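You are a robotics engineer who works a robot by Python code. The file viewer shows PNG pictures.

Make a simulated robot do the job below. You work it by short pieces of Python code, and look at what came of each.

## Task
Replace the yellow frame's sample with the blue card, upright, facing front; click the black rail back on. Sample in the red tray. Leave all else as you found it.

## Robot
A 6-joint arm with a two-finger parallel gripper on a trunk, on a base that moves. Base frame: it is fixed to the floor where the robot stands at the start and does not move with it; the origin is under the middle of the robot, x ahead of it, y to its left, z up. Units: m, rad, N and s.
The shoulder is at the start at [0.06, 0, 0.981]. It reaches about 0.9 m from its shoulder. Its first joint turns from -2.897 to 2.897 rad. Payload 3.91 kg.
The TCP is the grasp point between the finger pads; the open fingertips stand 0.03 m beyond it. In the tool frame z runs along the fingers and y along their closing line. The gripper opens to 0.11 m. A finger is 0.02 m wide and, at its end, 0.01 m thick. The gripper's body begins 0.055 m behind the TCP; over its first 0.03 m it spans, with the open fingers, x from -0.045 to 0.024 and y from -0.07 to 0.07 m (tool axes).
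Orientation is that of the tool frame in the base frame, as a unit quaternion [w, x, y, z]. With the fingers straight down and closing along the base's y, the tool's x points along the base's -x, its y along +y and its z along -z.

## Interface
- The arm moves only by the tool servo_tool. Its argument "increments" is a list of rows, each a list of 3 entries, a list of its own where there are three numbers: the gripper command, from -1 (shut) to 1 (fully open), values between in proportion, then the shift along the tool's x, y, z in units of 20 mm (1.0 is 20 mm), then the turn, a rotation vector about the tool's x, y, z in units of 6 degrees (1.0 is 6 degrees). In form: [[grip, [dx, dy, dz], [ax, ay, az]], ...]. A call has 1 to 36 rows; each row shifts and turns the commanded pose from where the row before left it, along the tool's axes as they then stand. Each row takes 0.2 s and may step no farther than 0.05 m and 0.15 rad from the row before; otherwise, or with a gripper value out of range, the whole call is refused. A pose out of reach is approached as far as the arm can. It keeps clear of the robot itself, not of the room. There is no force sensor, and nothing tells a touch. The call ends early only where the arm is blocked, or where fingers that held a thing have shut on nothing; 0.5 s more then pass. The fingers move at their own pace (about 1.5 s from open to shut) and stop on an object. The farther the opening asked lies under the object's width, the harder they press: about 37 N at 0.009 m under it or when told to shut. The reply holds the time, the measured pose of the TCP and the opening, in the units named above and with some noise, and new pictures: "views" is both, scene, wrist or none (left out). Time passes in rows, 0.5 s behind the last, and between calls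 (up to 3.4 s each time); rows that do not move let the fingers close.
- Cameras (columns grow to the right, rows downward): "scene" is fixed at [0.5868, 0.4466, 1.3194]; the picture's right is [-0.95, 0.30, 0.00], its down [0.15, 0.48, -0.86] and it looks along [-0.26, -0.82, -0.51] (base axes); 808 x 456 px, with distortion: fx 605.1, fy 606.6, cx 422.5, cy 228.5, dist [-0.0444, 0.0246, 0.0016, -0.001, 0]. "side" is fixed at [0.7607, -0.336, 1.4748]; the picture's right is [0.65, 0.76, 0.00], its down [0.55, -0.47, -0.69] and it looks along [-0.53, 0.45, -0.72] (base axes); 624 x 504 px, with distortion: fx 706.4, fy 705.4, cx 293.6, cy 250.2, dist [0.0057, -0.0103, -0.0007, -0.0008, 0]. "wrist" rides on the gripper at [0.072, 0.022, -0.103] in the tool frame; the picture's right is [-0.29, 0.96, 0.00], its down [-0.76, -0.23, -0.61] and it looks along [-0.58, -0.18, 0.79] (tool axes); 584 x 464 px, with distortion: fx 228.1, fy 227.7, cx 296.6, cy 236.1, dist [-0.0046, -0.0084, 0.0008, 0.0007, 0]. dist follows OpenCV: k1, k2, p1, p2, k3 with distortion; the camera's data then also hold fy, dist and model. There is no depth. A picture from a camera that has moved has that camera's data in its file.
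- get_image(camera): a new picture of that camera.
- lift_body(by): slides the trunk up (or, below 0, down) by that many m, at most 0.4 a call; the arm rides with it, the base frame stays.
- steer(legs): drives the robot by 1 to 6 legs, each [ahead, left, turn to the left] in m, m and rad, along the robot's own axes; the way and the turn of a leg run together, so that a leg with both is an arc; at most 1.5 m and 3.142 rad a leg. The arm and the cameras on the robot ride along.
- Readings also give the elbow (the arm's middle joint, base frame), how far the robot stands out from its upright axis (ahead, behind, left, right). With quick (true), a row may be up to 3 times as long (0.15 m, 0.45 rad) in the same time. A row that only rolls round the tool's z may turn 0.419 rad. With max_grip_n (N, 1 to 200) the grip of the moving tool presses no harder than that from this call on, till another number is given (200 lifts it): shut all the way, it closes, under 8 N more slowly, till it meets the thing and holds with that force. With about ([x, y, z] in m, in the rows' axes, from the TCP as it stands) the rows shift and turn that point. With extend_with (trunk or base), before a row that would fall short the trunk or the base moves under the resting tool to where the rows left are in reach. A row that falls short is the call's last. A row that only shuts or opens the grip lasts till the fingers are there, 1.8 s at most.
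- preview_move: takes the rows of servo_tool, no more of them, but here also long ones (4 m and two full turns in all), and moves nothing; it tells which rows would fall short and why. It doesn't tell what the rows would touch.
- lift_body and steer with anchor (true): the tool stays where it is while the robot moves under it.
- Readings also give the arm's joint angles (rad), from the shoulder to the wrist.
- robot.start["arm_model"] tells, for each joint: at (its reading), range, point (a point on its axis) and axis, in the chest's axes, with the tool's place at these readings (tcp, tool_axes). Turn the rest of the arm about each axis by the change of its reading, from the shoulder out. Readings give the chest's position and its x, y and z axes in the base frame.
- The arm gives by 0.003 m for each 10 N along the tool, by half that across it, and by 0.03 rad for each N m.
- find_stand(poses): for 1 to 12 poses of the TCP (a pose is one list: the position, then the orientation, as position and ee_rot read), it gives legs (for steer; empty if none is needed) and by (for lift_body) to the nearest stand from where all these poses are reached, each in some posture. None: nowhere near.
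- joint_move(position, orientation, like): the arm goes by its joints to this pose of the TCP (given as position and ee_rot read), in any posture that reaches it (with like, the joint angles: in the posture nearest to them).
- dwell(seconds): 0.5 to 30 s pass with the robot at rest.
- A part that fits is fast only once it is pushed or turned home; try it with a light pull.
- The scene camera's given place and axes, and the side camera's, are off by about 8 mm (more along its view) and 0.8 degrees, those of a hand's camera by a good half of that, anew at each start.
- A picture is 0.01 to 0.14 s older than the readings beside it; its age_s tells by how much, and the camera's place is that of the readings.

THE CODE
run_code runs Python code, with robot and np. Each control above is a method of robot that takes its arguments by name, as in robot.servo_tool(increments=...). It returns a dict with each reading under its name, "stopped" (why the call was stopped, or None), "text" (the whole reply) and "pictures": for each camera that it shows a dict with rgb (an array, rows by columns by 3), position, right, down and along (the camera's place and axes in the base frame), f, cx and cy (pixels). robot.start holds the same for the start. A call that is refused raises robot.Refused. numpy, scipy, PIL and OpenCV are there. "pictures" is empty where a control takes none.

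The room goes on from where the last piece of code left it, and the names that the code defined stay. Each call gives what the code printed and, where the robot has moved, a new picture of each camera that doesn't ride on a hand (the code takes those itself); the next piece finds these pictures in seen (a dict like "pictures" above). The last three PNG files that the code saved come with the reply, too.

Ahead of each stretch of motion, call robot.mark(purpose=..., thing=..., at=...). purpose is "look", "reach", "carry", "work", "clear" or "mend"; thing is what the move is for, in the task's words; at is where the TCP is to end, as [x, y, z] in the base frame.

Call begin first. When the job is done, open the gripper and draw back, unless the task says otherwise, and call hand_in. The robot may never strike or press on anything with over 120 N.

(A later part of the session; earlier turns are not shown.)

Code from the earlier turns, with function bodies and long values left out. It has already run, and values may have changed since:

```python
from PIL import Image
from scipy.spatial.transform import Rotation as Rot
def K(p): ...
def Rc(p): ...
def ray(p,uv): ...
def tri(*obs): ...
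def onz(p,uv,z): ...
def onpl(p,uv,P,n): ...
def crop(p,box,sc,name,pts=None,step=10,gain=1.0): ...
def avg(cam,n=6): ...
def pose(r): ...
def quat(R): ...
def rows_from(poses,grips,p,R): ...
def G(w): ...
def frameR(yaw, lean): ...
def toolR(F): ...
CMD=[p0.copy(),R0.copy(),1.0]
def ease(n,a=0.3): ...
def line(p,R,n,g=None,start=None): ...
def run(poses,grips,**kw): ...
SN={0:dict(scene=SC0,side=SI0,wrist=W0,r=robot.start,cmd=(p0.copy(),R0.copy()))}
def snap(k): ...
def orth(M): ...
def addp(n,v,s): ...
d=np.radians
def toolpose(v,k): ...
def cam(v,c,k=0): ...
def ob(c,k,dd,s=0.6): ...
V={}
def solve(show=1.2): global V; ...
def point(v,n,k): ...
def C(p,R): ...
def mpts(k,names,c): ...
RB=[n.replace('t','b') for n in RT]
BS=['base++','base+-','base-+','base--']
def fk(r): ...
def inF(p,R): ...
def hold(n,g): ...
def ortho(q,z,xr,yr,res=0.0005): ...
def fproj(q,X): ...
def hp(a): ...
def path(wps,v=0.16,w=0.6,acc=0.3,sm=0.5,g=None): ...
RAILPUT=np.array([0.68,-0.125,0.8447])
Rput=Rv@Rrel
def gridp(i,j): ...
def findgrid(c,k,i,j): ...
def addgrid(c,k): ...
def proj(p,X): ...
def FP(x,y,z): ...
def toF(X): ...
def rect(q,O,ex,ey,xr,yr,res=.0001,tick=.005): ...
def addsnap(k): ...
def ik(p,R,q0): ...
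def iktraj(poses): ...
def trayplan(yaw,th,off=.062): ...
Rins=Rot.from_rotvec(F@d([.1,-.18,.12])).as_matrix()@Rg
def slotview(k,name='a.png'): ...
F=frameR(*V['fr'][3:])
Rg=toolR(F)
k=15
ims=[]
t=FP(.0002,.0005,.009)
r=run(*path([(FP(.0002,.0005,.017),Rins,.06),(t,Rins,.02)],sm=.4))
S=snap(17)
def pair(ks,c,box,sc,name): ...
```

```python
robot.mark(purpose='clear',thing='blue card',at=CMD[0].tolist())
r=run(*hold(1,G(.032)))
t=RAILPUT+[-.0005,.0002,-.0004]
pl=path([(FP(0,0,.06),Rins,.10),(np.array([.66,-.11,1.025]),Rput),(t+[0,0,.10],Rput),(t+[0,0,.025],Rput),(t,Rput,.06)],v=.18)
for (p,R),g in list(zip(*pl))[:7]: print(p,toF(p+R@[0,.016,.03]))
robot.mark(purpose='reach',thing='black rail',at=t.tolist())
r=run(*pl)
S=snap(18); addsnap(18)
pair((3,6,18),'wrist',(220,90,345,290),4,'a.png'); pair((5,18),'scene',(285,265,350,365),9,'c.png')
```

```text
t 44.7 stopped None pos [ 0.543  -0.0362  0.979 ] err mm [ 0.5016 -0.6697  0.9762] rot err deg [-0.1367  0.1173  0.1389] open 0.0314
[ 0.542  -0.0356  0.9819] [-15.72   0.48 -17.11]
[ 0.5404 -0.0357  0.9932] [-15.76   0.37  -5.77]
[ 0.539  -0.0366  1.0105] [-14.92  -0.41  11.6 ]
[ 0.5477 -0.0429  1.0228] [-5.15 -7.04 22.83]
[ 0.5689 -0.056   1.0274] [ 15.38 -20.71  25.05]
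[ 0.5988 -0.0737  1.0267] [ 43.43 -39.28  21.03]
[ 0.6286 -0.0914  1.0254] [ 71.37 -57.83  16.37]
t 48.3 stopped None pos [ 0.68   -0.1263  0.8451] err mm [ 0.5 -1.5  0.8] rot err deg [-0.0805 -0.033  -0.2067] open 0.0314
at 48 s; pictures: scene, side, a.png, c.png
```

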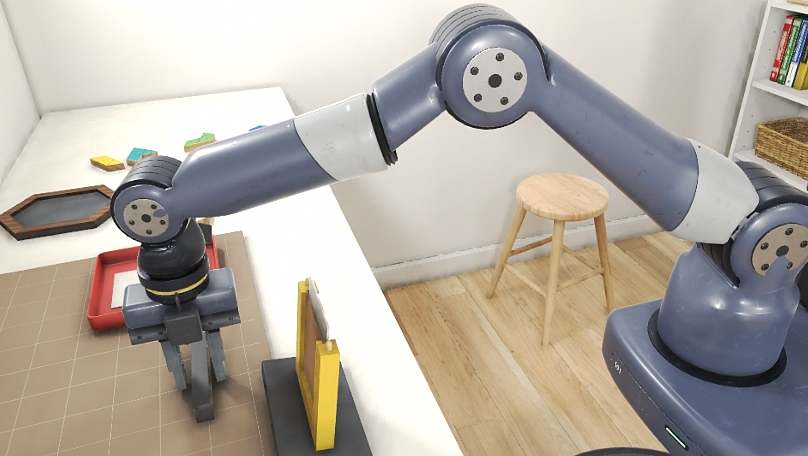

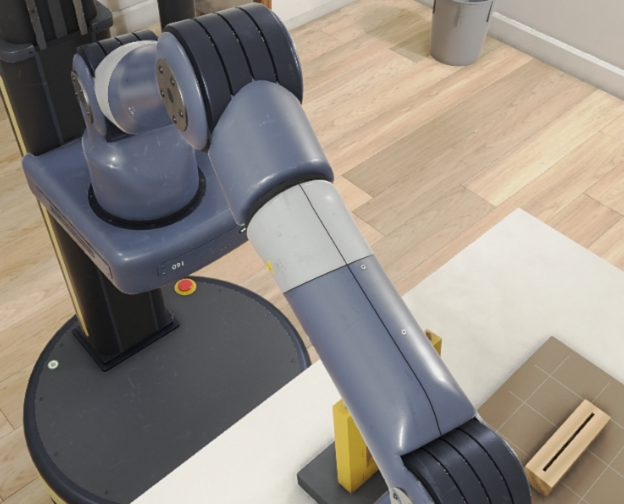

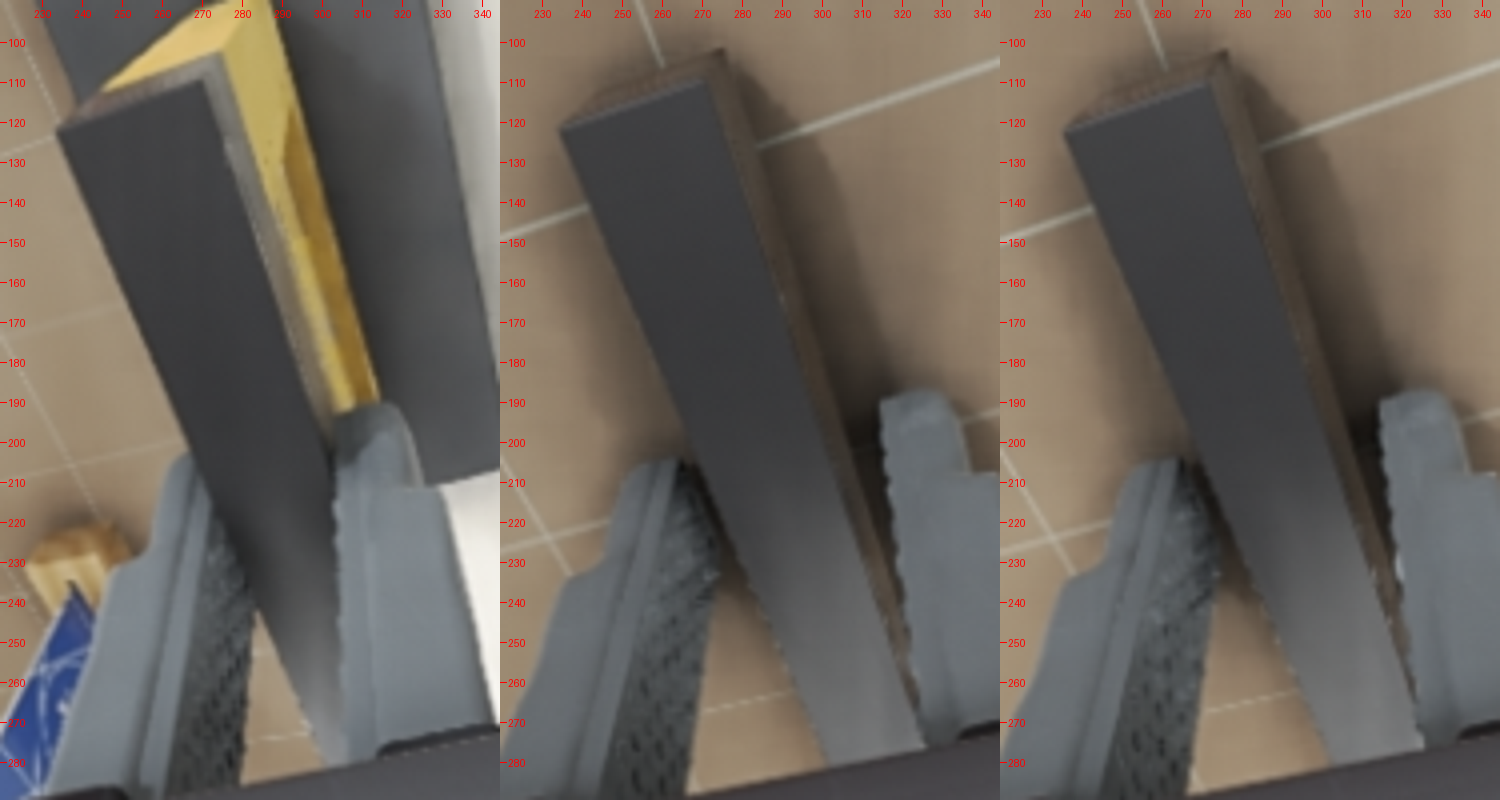

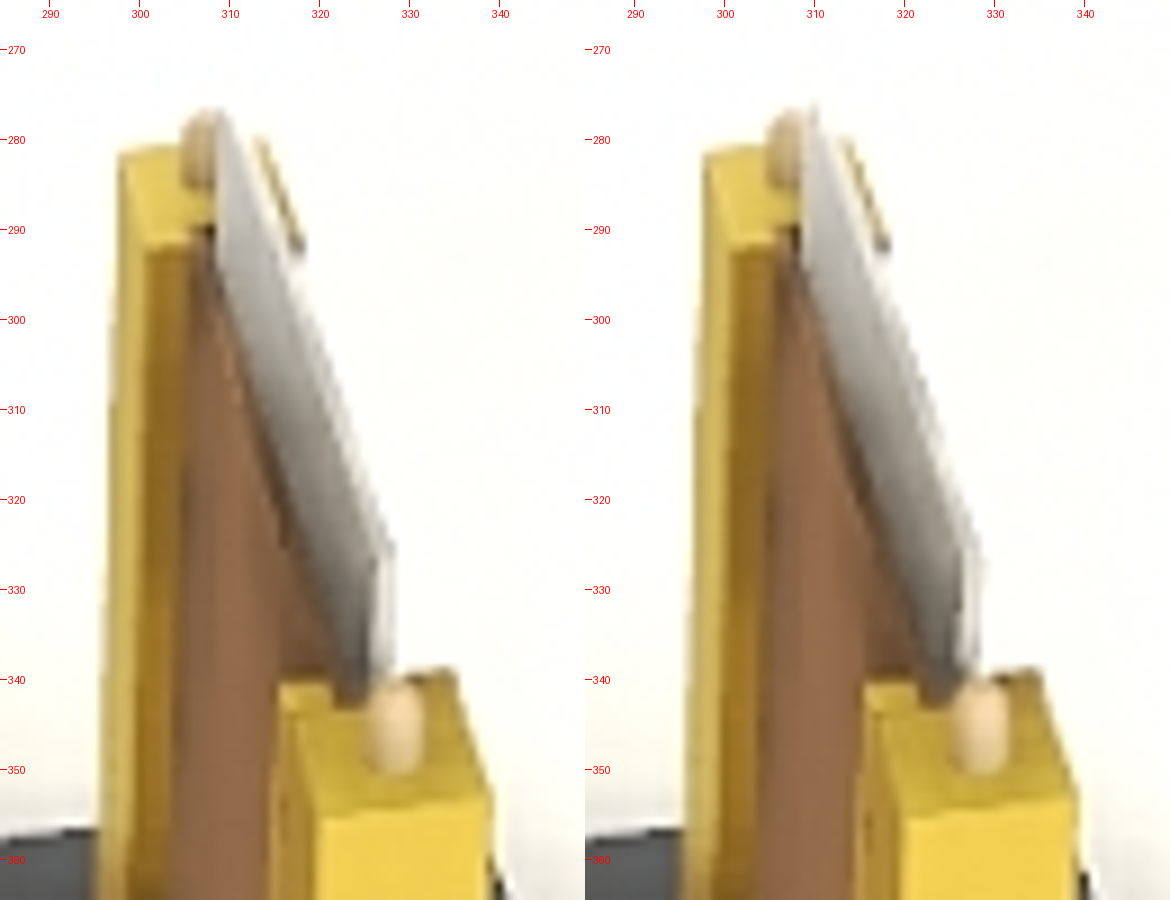

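```python
r=run(*hold(1,-1))
Rr=Rot.from_rotvec(F@d([0.03,-.25,0])).as_matrix()@Rg
t=FP(0,.0008,.033)
pl=path([(CMD[0]+[0,0,.03],Rput,.10),(np.array([.665,-.112,1.02]),Rput),(FP(.04,-.025,.062),Rr),(FP(0,.0008,.058),Rr,.12),(t,Rr,.04)],v=.18)
for (p,R),g in list(zip(*pl))[6:]: print(p,toF(p+R@[0,.009,.035]))
if .015<r['opening']<.019:
    robot.mark(purpose='carry',thing='black rail',at=t.tolist())
    r=run(*pl); print(*inF(*pose(r)),*inF(*fk(r)))
    S=snap(19); addsnap(19)
    pair((3,4,19),'wrist',(215,35,355,225),4,'a.png'); pair((4,19),'scene',(285,225,355,365),8,'c.png'); pair((4,19),'side',(320,310,450,430),6,'b.png')
```

```text
t 49.1 stopped None pos [ 0.6799 -0.1259  0.8453] err mm [ 0.4 -1.1  1. ] rot err deg [-0.2425 -0.0354 -0.2071] open 0.0174
[ 0.6595 -0.1093  1.0059] [104.65 -76.62 -12.33]
[ 0.6406 -0.0979  1.0224] [ 89.26 -64.64   6.13]
[ 0.6129 -0.0817  1.0292] [ 64.68 -47.74  16.06]
[ 0.586  -0.0659  1.0324] [ 40.   -31.13  22.35]
[ 0.5627 -0.052   1.032 ] [ 17.97 -16.55  24.82]
[ 0.5465 -0.0419  1.0277] [ 1.73 -6.   22.7 ]
[ 0.5384 -0.0366  1.0216] [-6.95 -0.4  17.71]
[ 0.5374 -0.0354  1.0144] [-8.85  0.82 10.69]
[ 0.5383 -0.0354  1.0075] [-8.85  0.82  3.75]
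[ 0.5389 -0.0353  1.0033] [-8.85  0.82 -0.55]
[ 0.5391 -0.0353  1.0018] [-8.85  0.82 -2.04]
t 52.8 stopped None pos [ 0.5385 -0.0366  1.0021] err mm [-0.5996 -1.2698  0.3162] rot err deg [-0.1572 -0.0529  0.1687] open 0.0174
[-0.59 -0.45 33.4 ] [-0.1  -0.3   0.19] [-0.49 -0.47 33.25] [-0.14 -0.19  0.25]
at 53 s; pictures: scene, side, a.png, c.png, b.png
```

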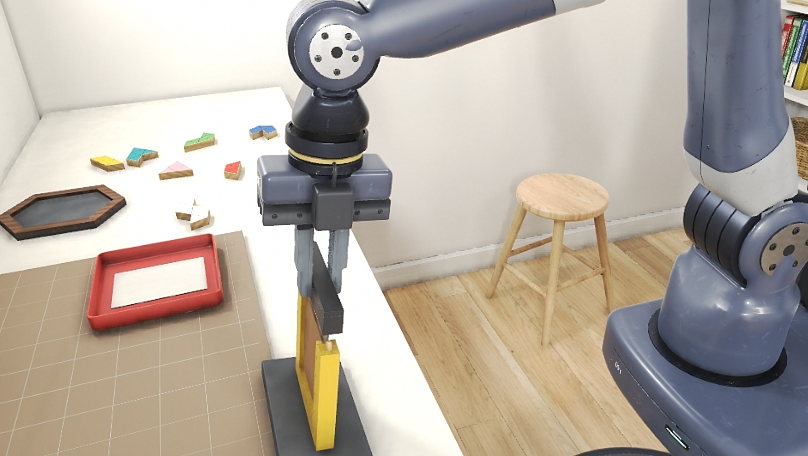

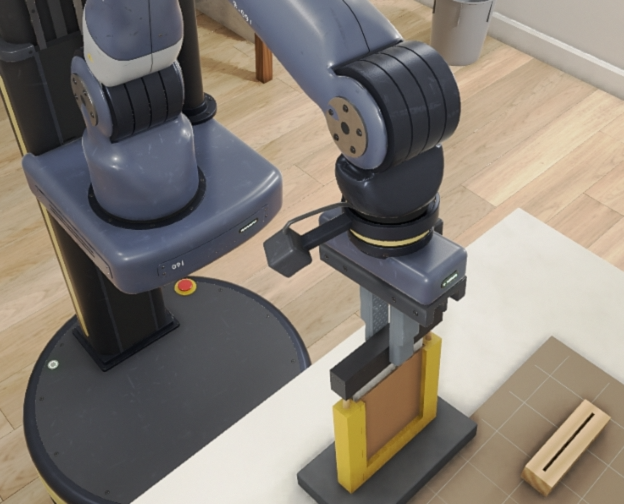

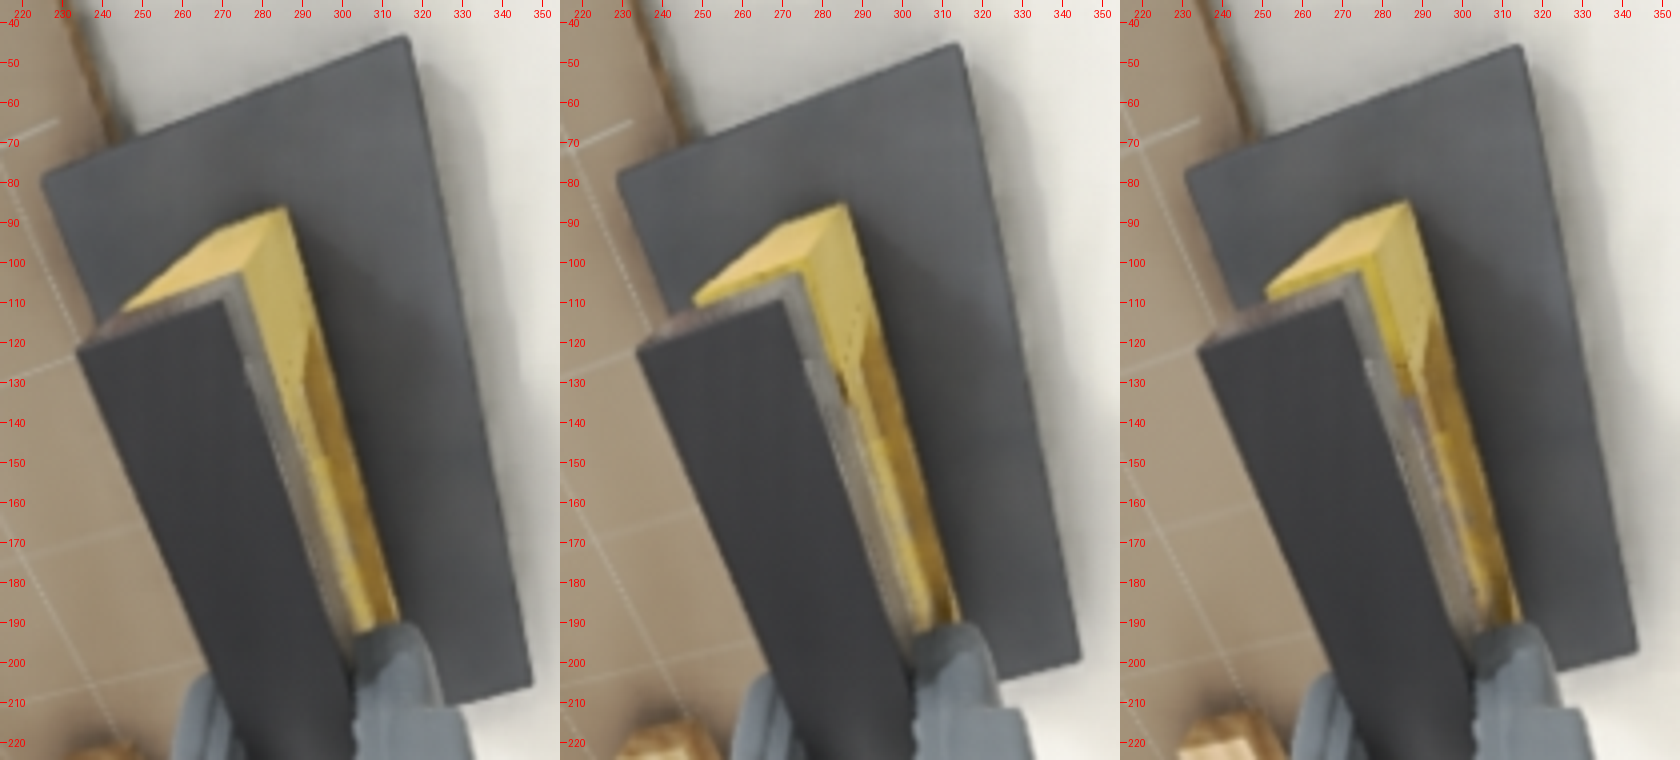

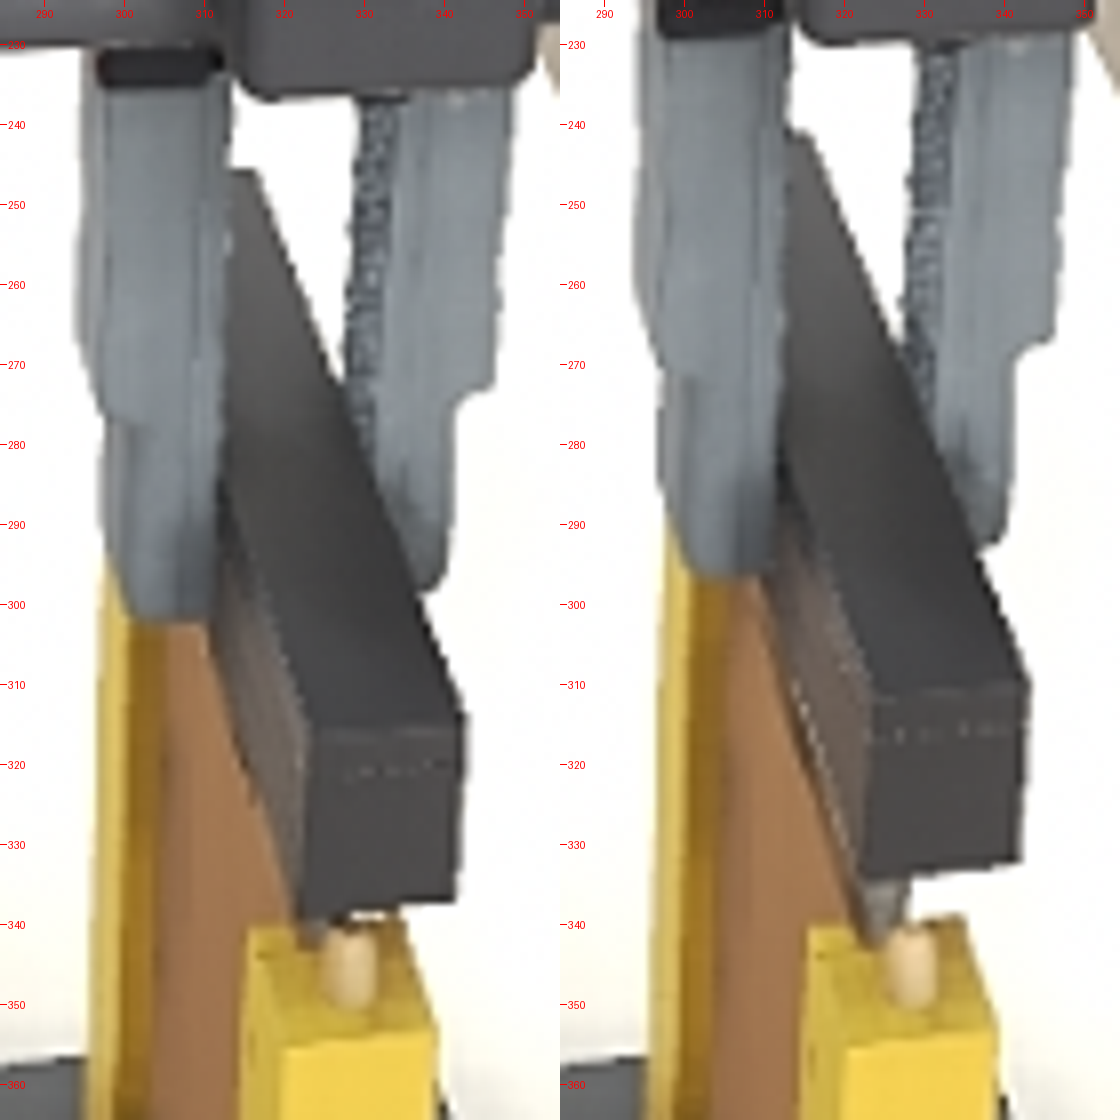

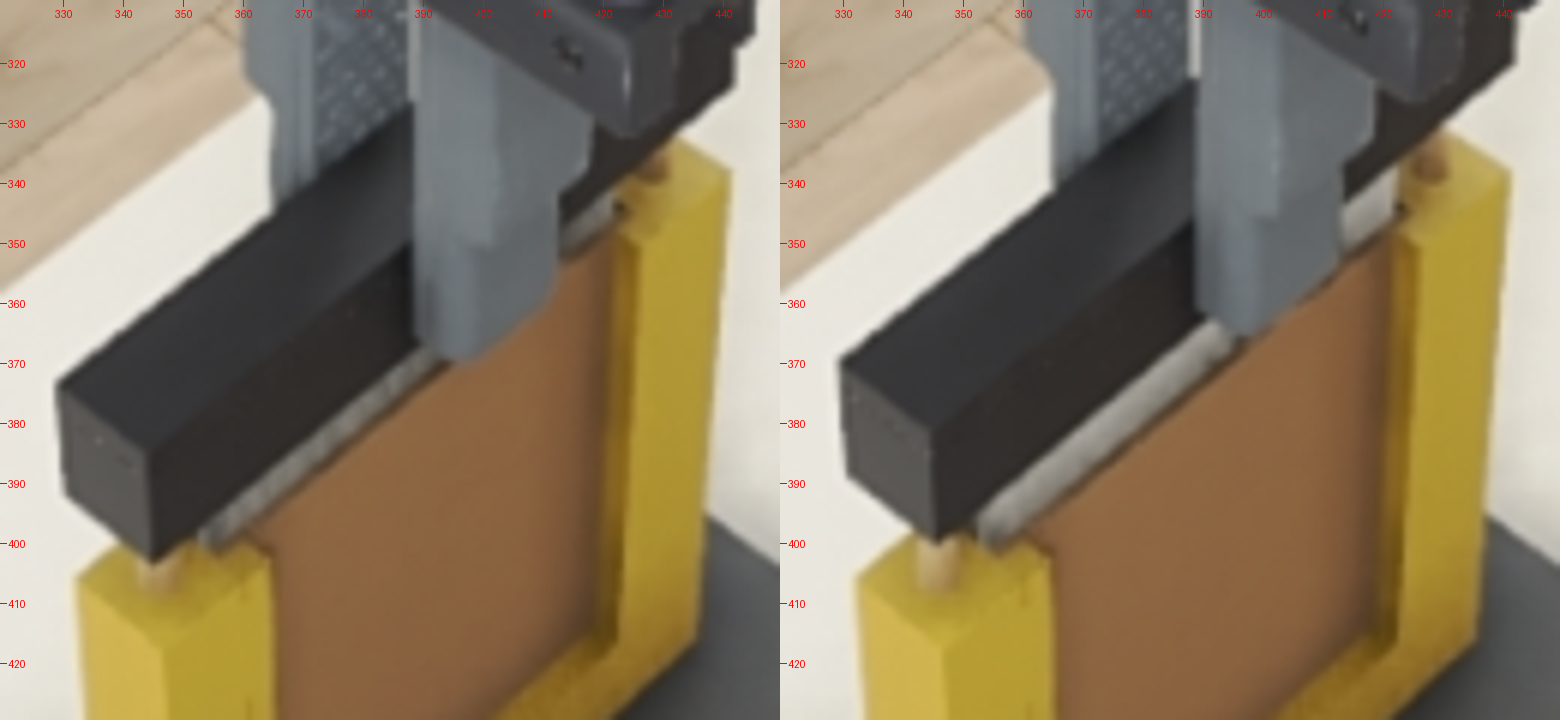

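```python
ob('wrist',19,{'base+-':(230.3,77.7),'base--':(315,45),'fb--':(286.7,84.5),'base-+':(344.2,197.2)})
addgrid('wrist',19); sd=solve(1.6)
top=V['fr'][:3].copy(); F=frameR(*V['fr'][3:]); Rg=toolR(F); up=F[:,2]
p3,R3=toolpose(V,3)
for k in(3,4,19):
    p,R=toolpose(V,k); print(k,*inF(p,R),'cmd',*inF(*SN[k]['cmd']),[toF(p+R@R3.T@(FP(0,y,-.0246)-p3)) for y in(-.053,.053)])
def railview(ks,name='a.png'):
    ims=[]
    for kk in ks:
        ims.append(np.hstack([rect(cam(V,'side',kk),FP(.0088,0,0),F[:,1],-F[:,2],(-.085,-.045),(-.010,.035),.0001,.005),rect(cam(V,'side',kk),FP(.0088,0,0),F[:,1],-F[:,2],(.035,.07),(-.010,.035),.0001,.005),
          rect(cam(V,'scene',kk),FP(0,.0615,0),F[:,0],-F[:,2],(-.015,.015),(-.010,.035),.0001,.005)]))
    Image.fromarray(np.vstack(ims)).save(name)
railview((3,19))
```

```text
wrist 19 27
rms px 0.24666002499170478
('wrist', 0, 'fb--') [-0.6498 -1.7637]
3 [-0.14  0.08 10.2 ] [-0.09 -0.26 -0.08] cmd [-0.02  0.23  9.96] [ 0.08 -0.32 -0.02] [array([ -0. , -53. , -24.6]), array([  0. ,  53. , -24.6])]
4 [-0.96  0.35 27.82] [-0.15 -0.24 -0.09] cmd [-0.02  0.23 27.96] [ 0.08 -0.32 -0.02] [array([ -0.84, -52.77,  -6.92]), array([-0.82, 53.23, -7.02])]
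19 [-0.8   0.08 33.83] [-0.08 -0.27  0.25] cmd [-0.01  0.84 33.02] [ 0.03 -0.25 -0.  ] [array([ -0.34, -53.  ,  -0.97]), array([-0.96, 53.  , -0.96])]
at 53 s; pictures: a.png
```

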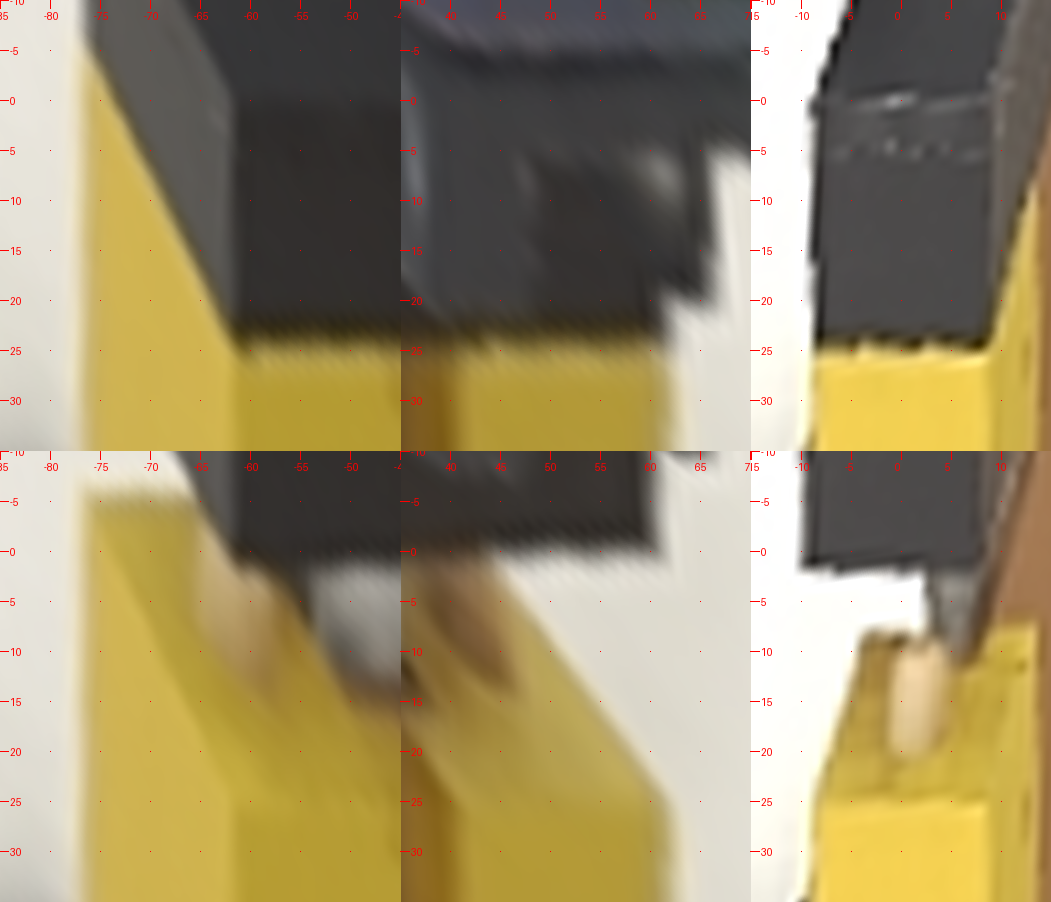

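```python
Rr=Rot.from_rotvec(F@d([0,0,-.3])).as_matrix()@CMD[1]
t=FP(.0004,.0009,.008)
robot.mark(purpose='work',thing='black rail',at=FP(0,0,.0102).tolist())
r=run(*path([(FP(.0004,.0009,.029),Rr),(t,Rr)],v=.02,sm=.3)); print(*inF(*pose(r)),*inF(*fk(r)))
S=snap(20); addsnap(20)
railview((3,20)); pair((3,20),'wrist',(215,35,355,225),5,'b.png')
```

```text
t 54.6 stopped None pos [ 0.5414 -0.0372  0.9793] err mm [-1.4356 -2.0407  2.2627] rot err deg [-0.0952  0.0285  0.1485] open 0.0174
[-0.78 -1.1  10.44] [-0.04 -0.22 -0.14] [ 0.44 -0.16 11.09] [-0.01 -0.23 -0.26]
at 55 s; pictures: scene, side, a.png, b.png
```

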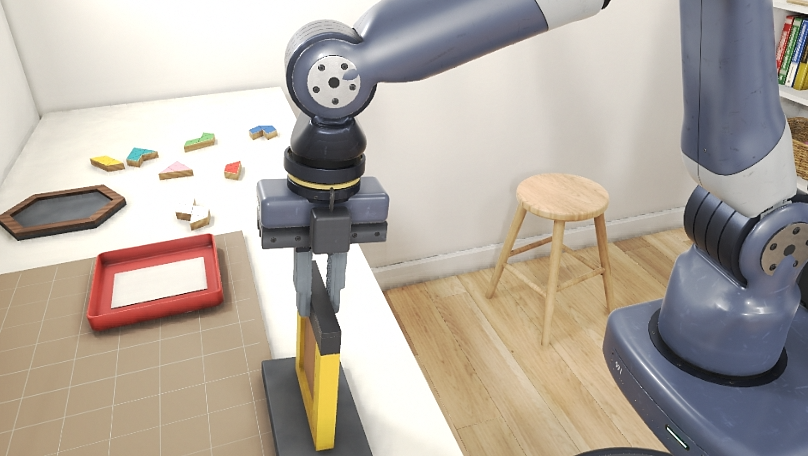

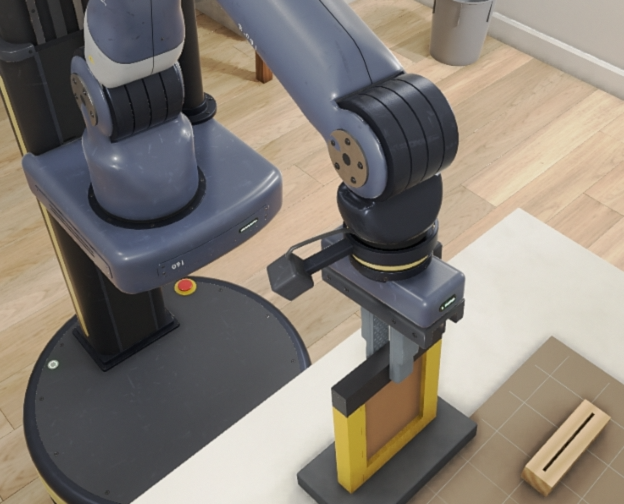

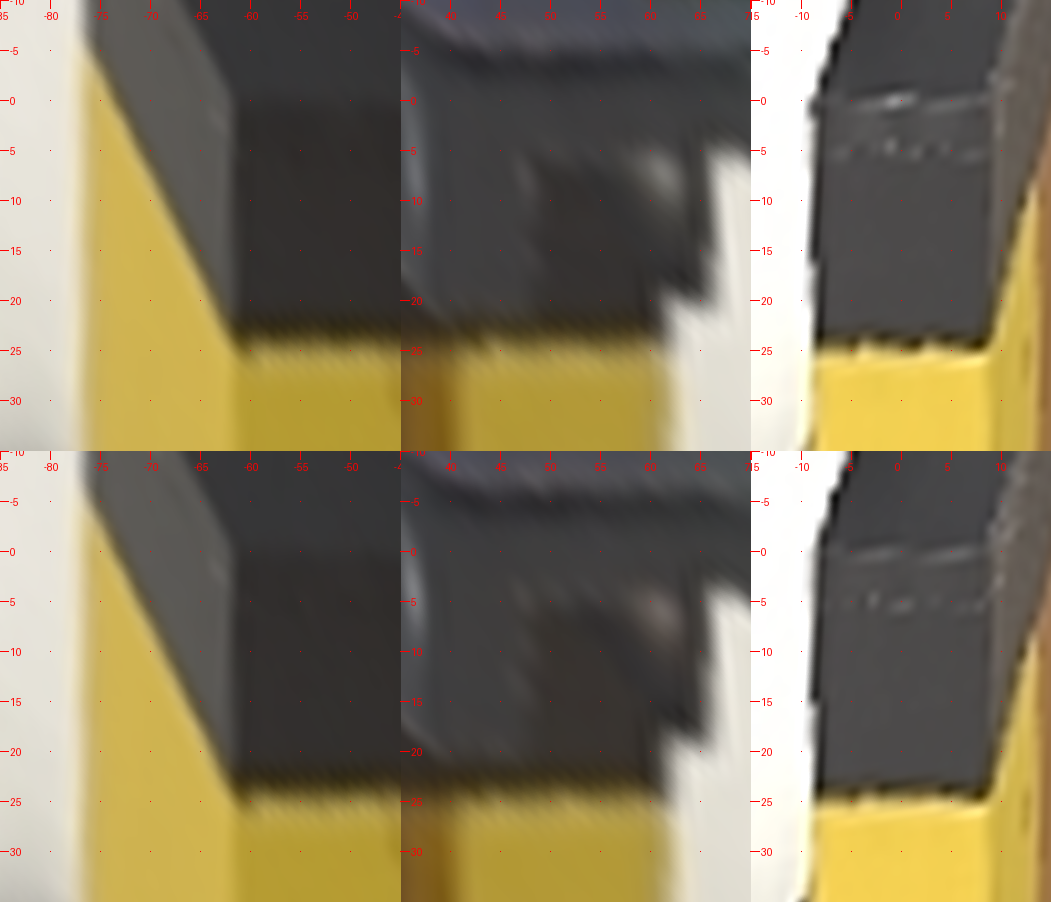

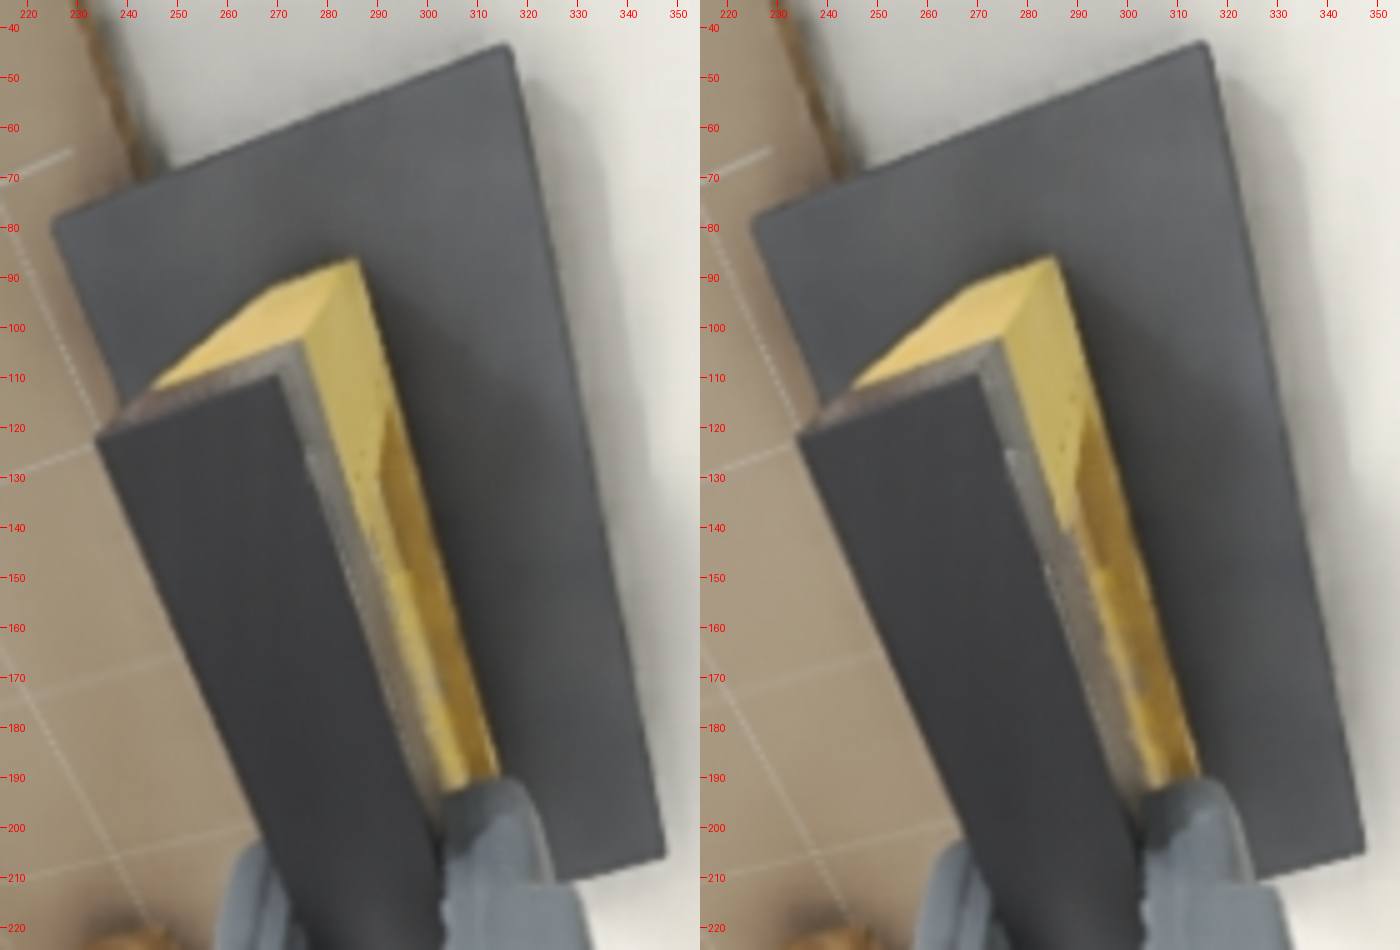

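```python
c0=CMD[0].copy()
zs=[-.002,-.004,-.006,-.006,-.006,-.003,0]
r=run([(c0+up*z,Rr) for z in zs],[-1]*len(zs)); print(*inF(*pose(r)),*inF(*fk(r)))
S=snap(21); addsnap(21)
railview((3,21)); pair((3,21),'wrist',(215,35,355,225),5,'b.png')
```

```text
t 56.2 stopped None pos [ 0.5414 -0.0372  0.9792] err mm [-1.4356 -2.0407  2.1627] rot err deg [-0.0895  0.0231  0.0687] open 0.0174
[-0.79 -1.1  10.34] [-0.05 -0.22 -0.22] [ 0.26 -0.21 10.22] [-0.02 -0.28 -0.15]
at 56 s; pictures: scene, side, a.png, b.png
```

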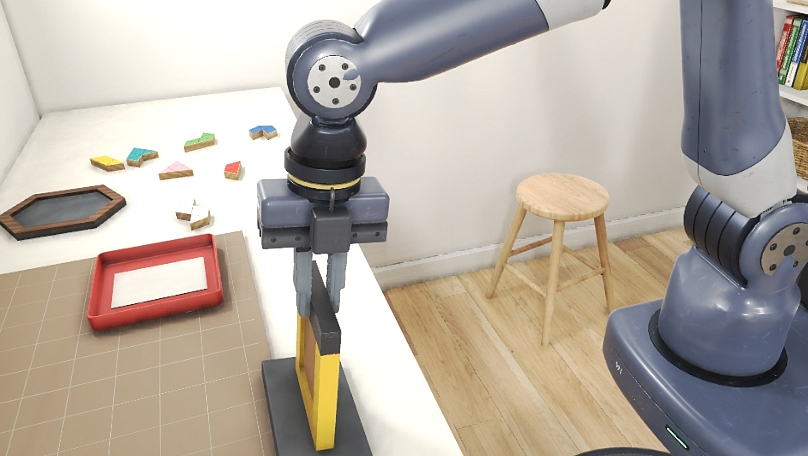

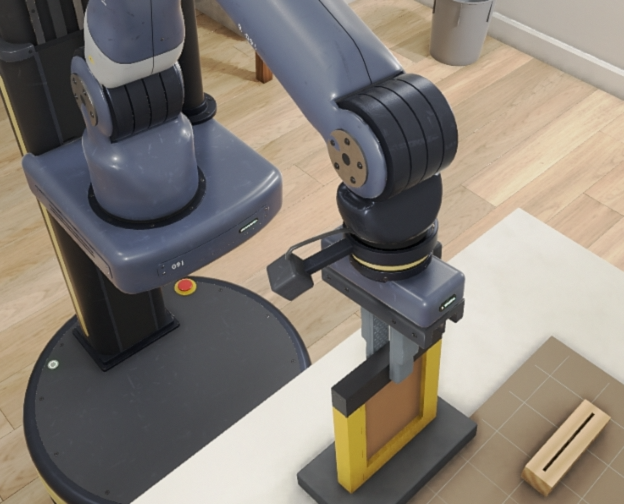

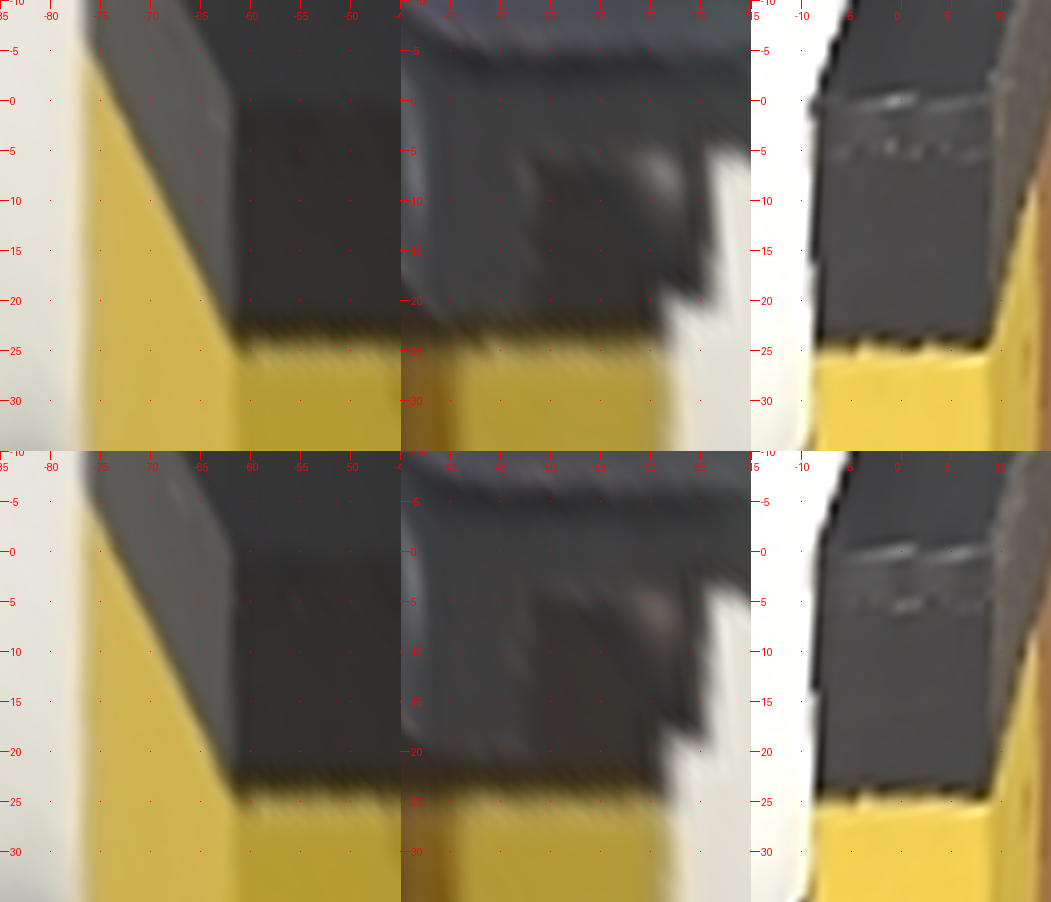

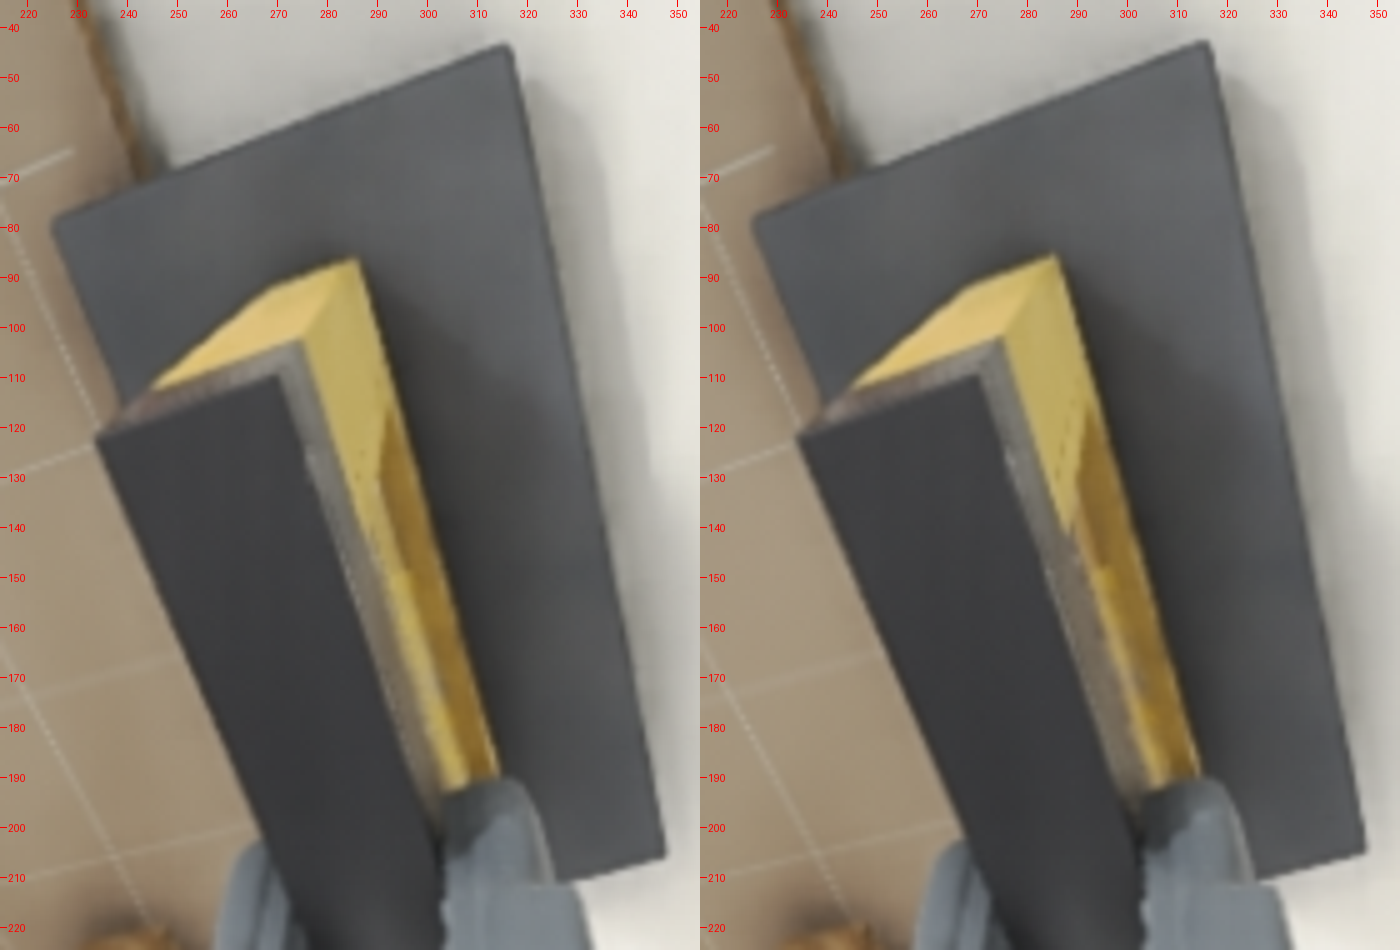

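```python
c0=CMD[0].copy()
zs=[.0006,.001,.0012,.0014,.0016,.003,.0045,.006,.0075]
robot.mark(purpose='work',thing='black rail',at=(c0+up*zs[-1]).tolist())
r=run([(c0+up*z,Rr) for z in zs],[-1]*len(zs),max_grip_n=1.5); print(*inF(*pose(r)),*inF(*fk(r)))
S=snap(22); addsnap(22)
railview((3,22)); pair((21,22),'wrist',(215,35,355,285),4,'b.png'); pair((21,22),'scene',(285,235,355,365),8,'c.png')
```

```text
t 58.3 stopped None pos [ 0.5418 -0.0369  0.9844] err mm [-0.038  -1.7113 -0.0706] rot err deg [-0.175  -0.0532  0.1428] open 0.0179
[ 0.3  -0.81 15.44] [-0.13 -0.3  -0.14] [ 0.53 -0.94 15.13] [-0.17 -0.36 -0.07]
at 58 s; pictures: scene, side, a.png, b.png, c.png
```

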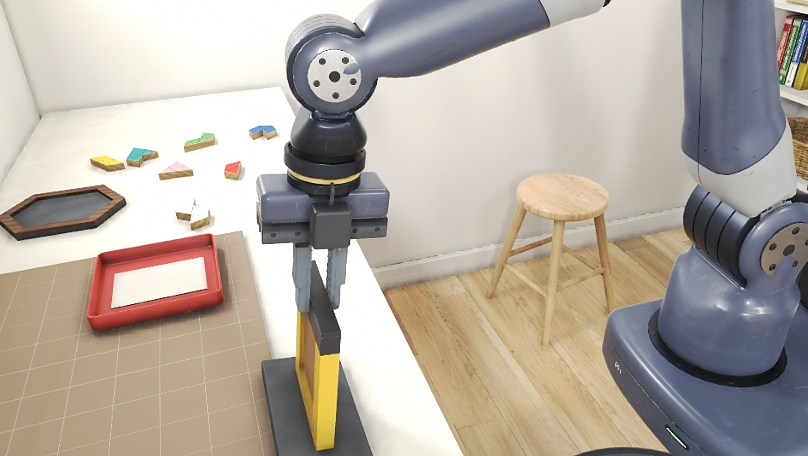

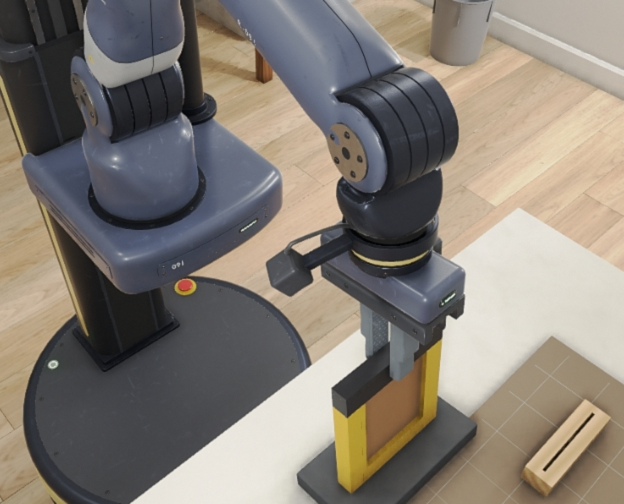

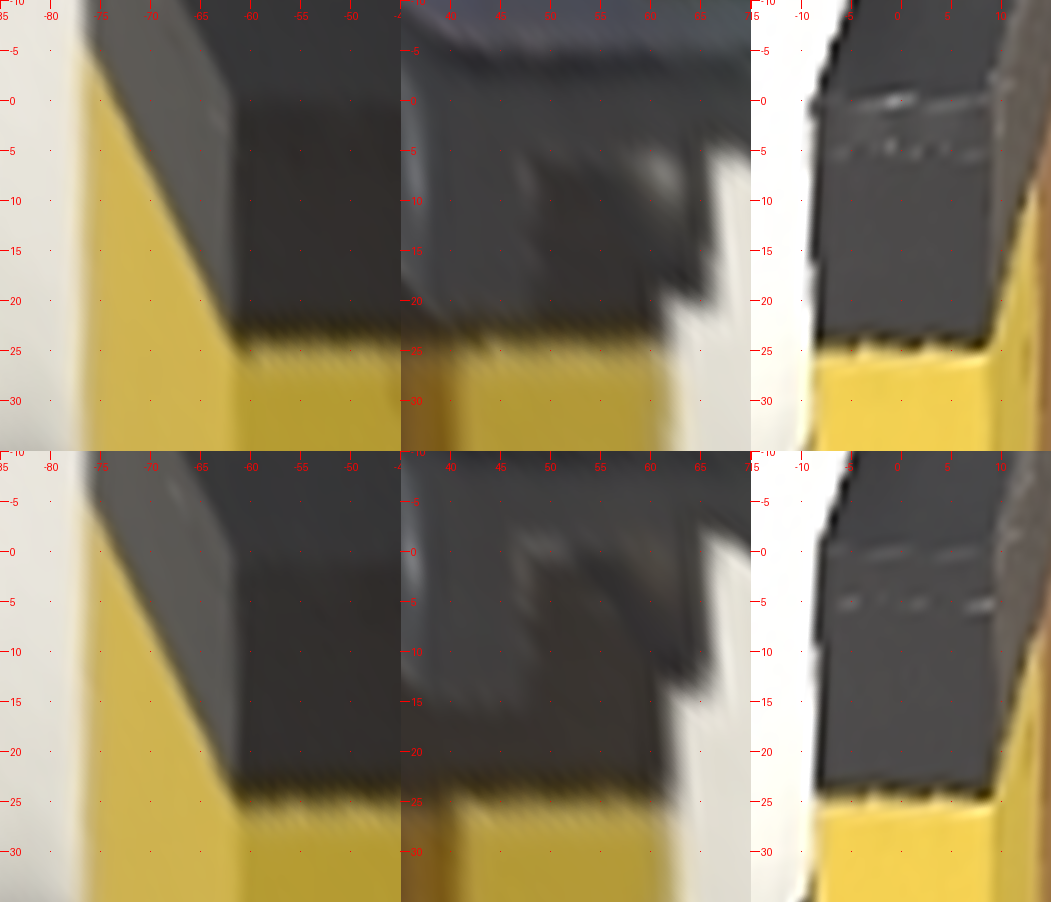

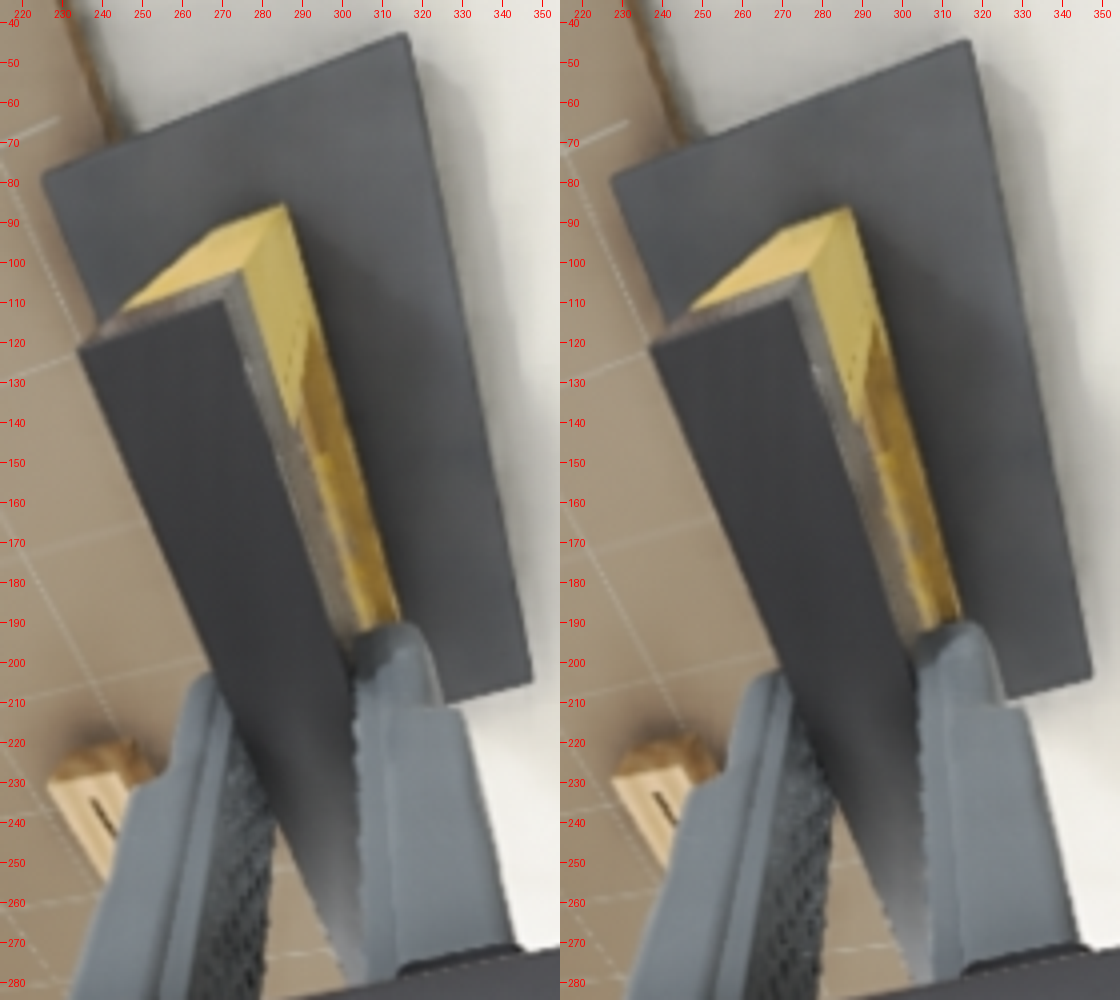

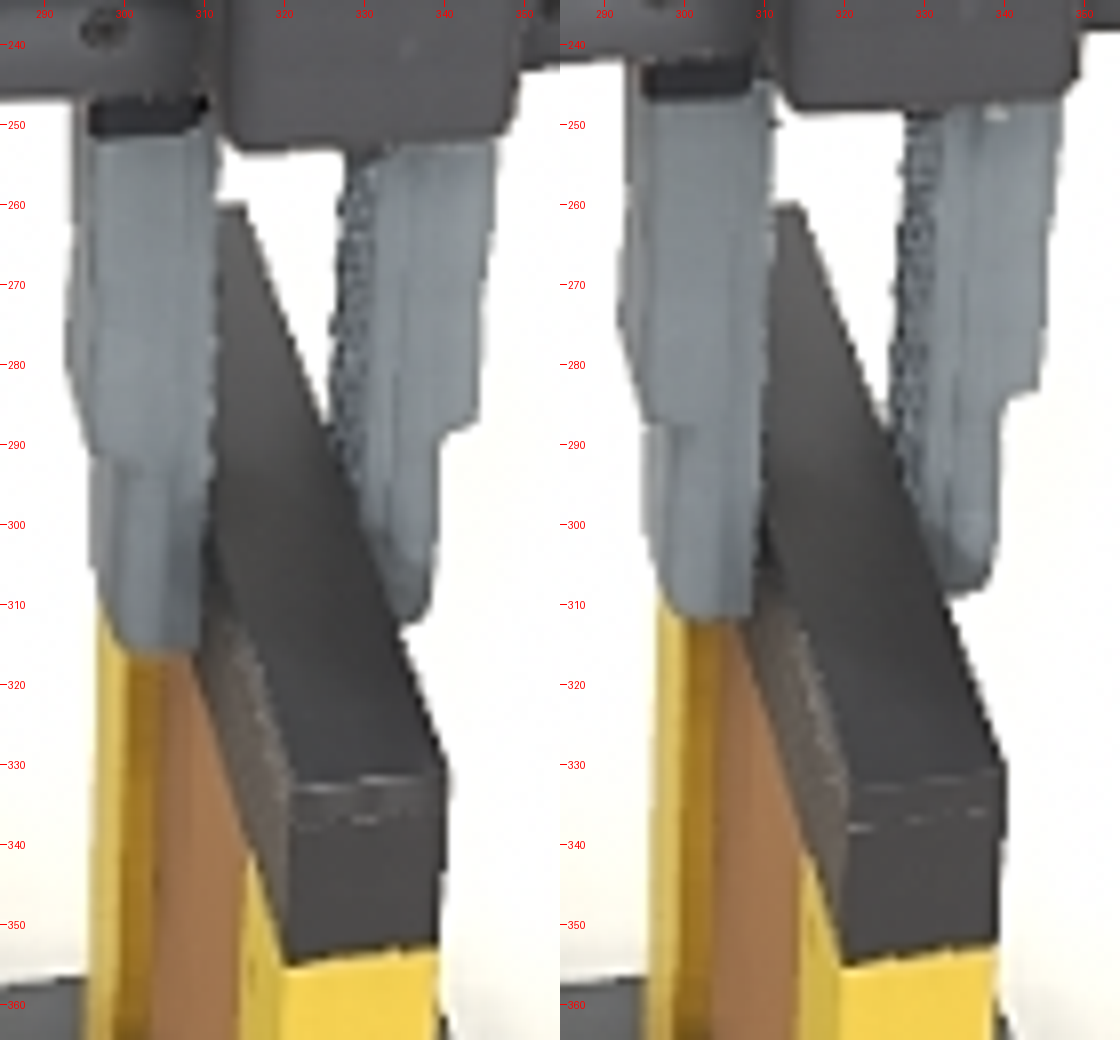

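```python
t=np.array([.41,-.04,1.045])
robot.mark(purpose='clear',thing='black rail',at=t.tolist())
a,b=hold(1,G(.04))
a2,b2=path([(FP(0,0,.068),Rr,.10),(t,Rr)],v=.16,g=1.0)
r=run(a+a2,b+b2,max_grip_n=200)
S=snap(23); addsnap(23); S['wrist']=avg('wrist',20)
crop(S['wrist'],(0,0,584,464),2,'w.png',step=50)
Image.fromarray(rect(cam(V,'wrist',23),FP(-.002,0,0),-F[:,1],-F[:,2],(-.075,.075),(-.02,.16),.0002,.02)).save('a.png')
Image.fromarray(np.vstack([np.hstack([SN[k]['scene']['rgb'][:,:624] for k in(0,23)]),np.hstack([SN[k]['side']['rgb'] for k in(0,23)])])).save('b.png')
```

```text
t 62.1 stopped None pos [ 0.4105 -0.0416  1.045 ] err mm [ 0.5 -1.6  0. ] rot err deg [ 0.1429 -0.0551  0.247 ] open 0.1094
at 62 s; pictures: scene, side, w.png, a.png, b.png
```

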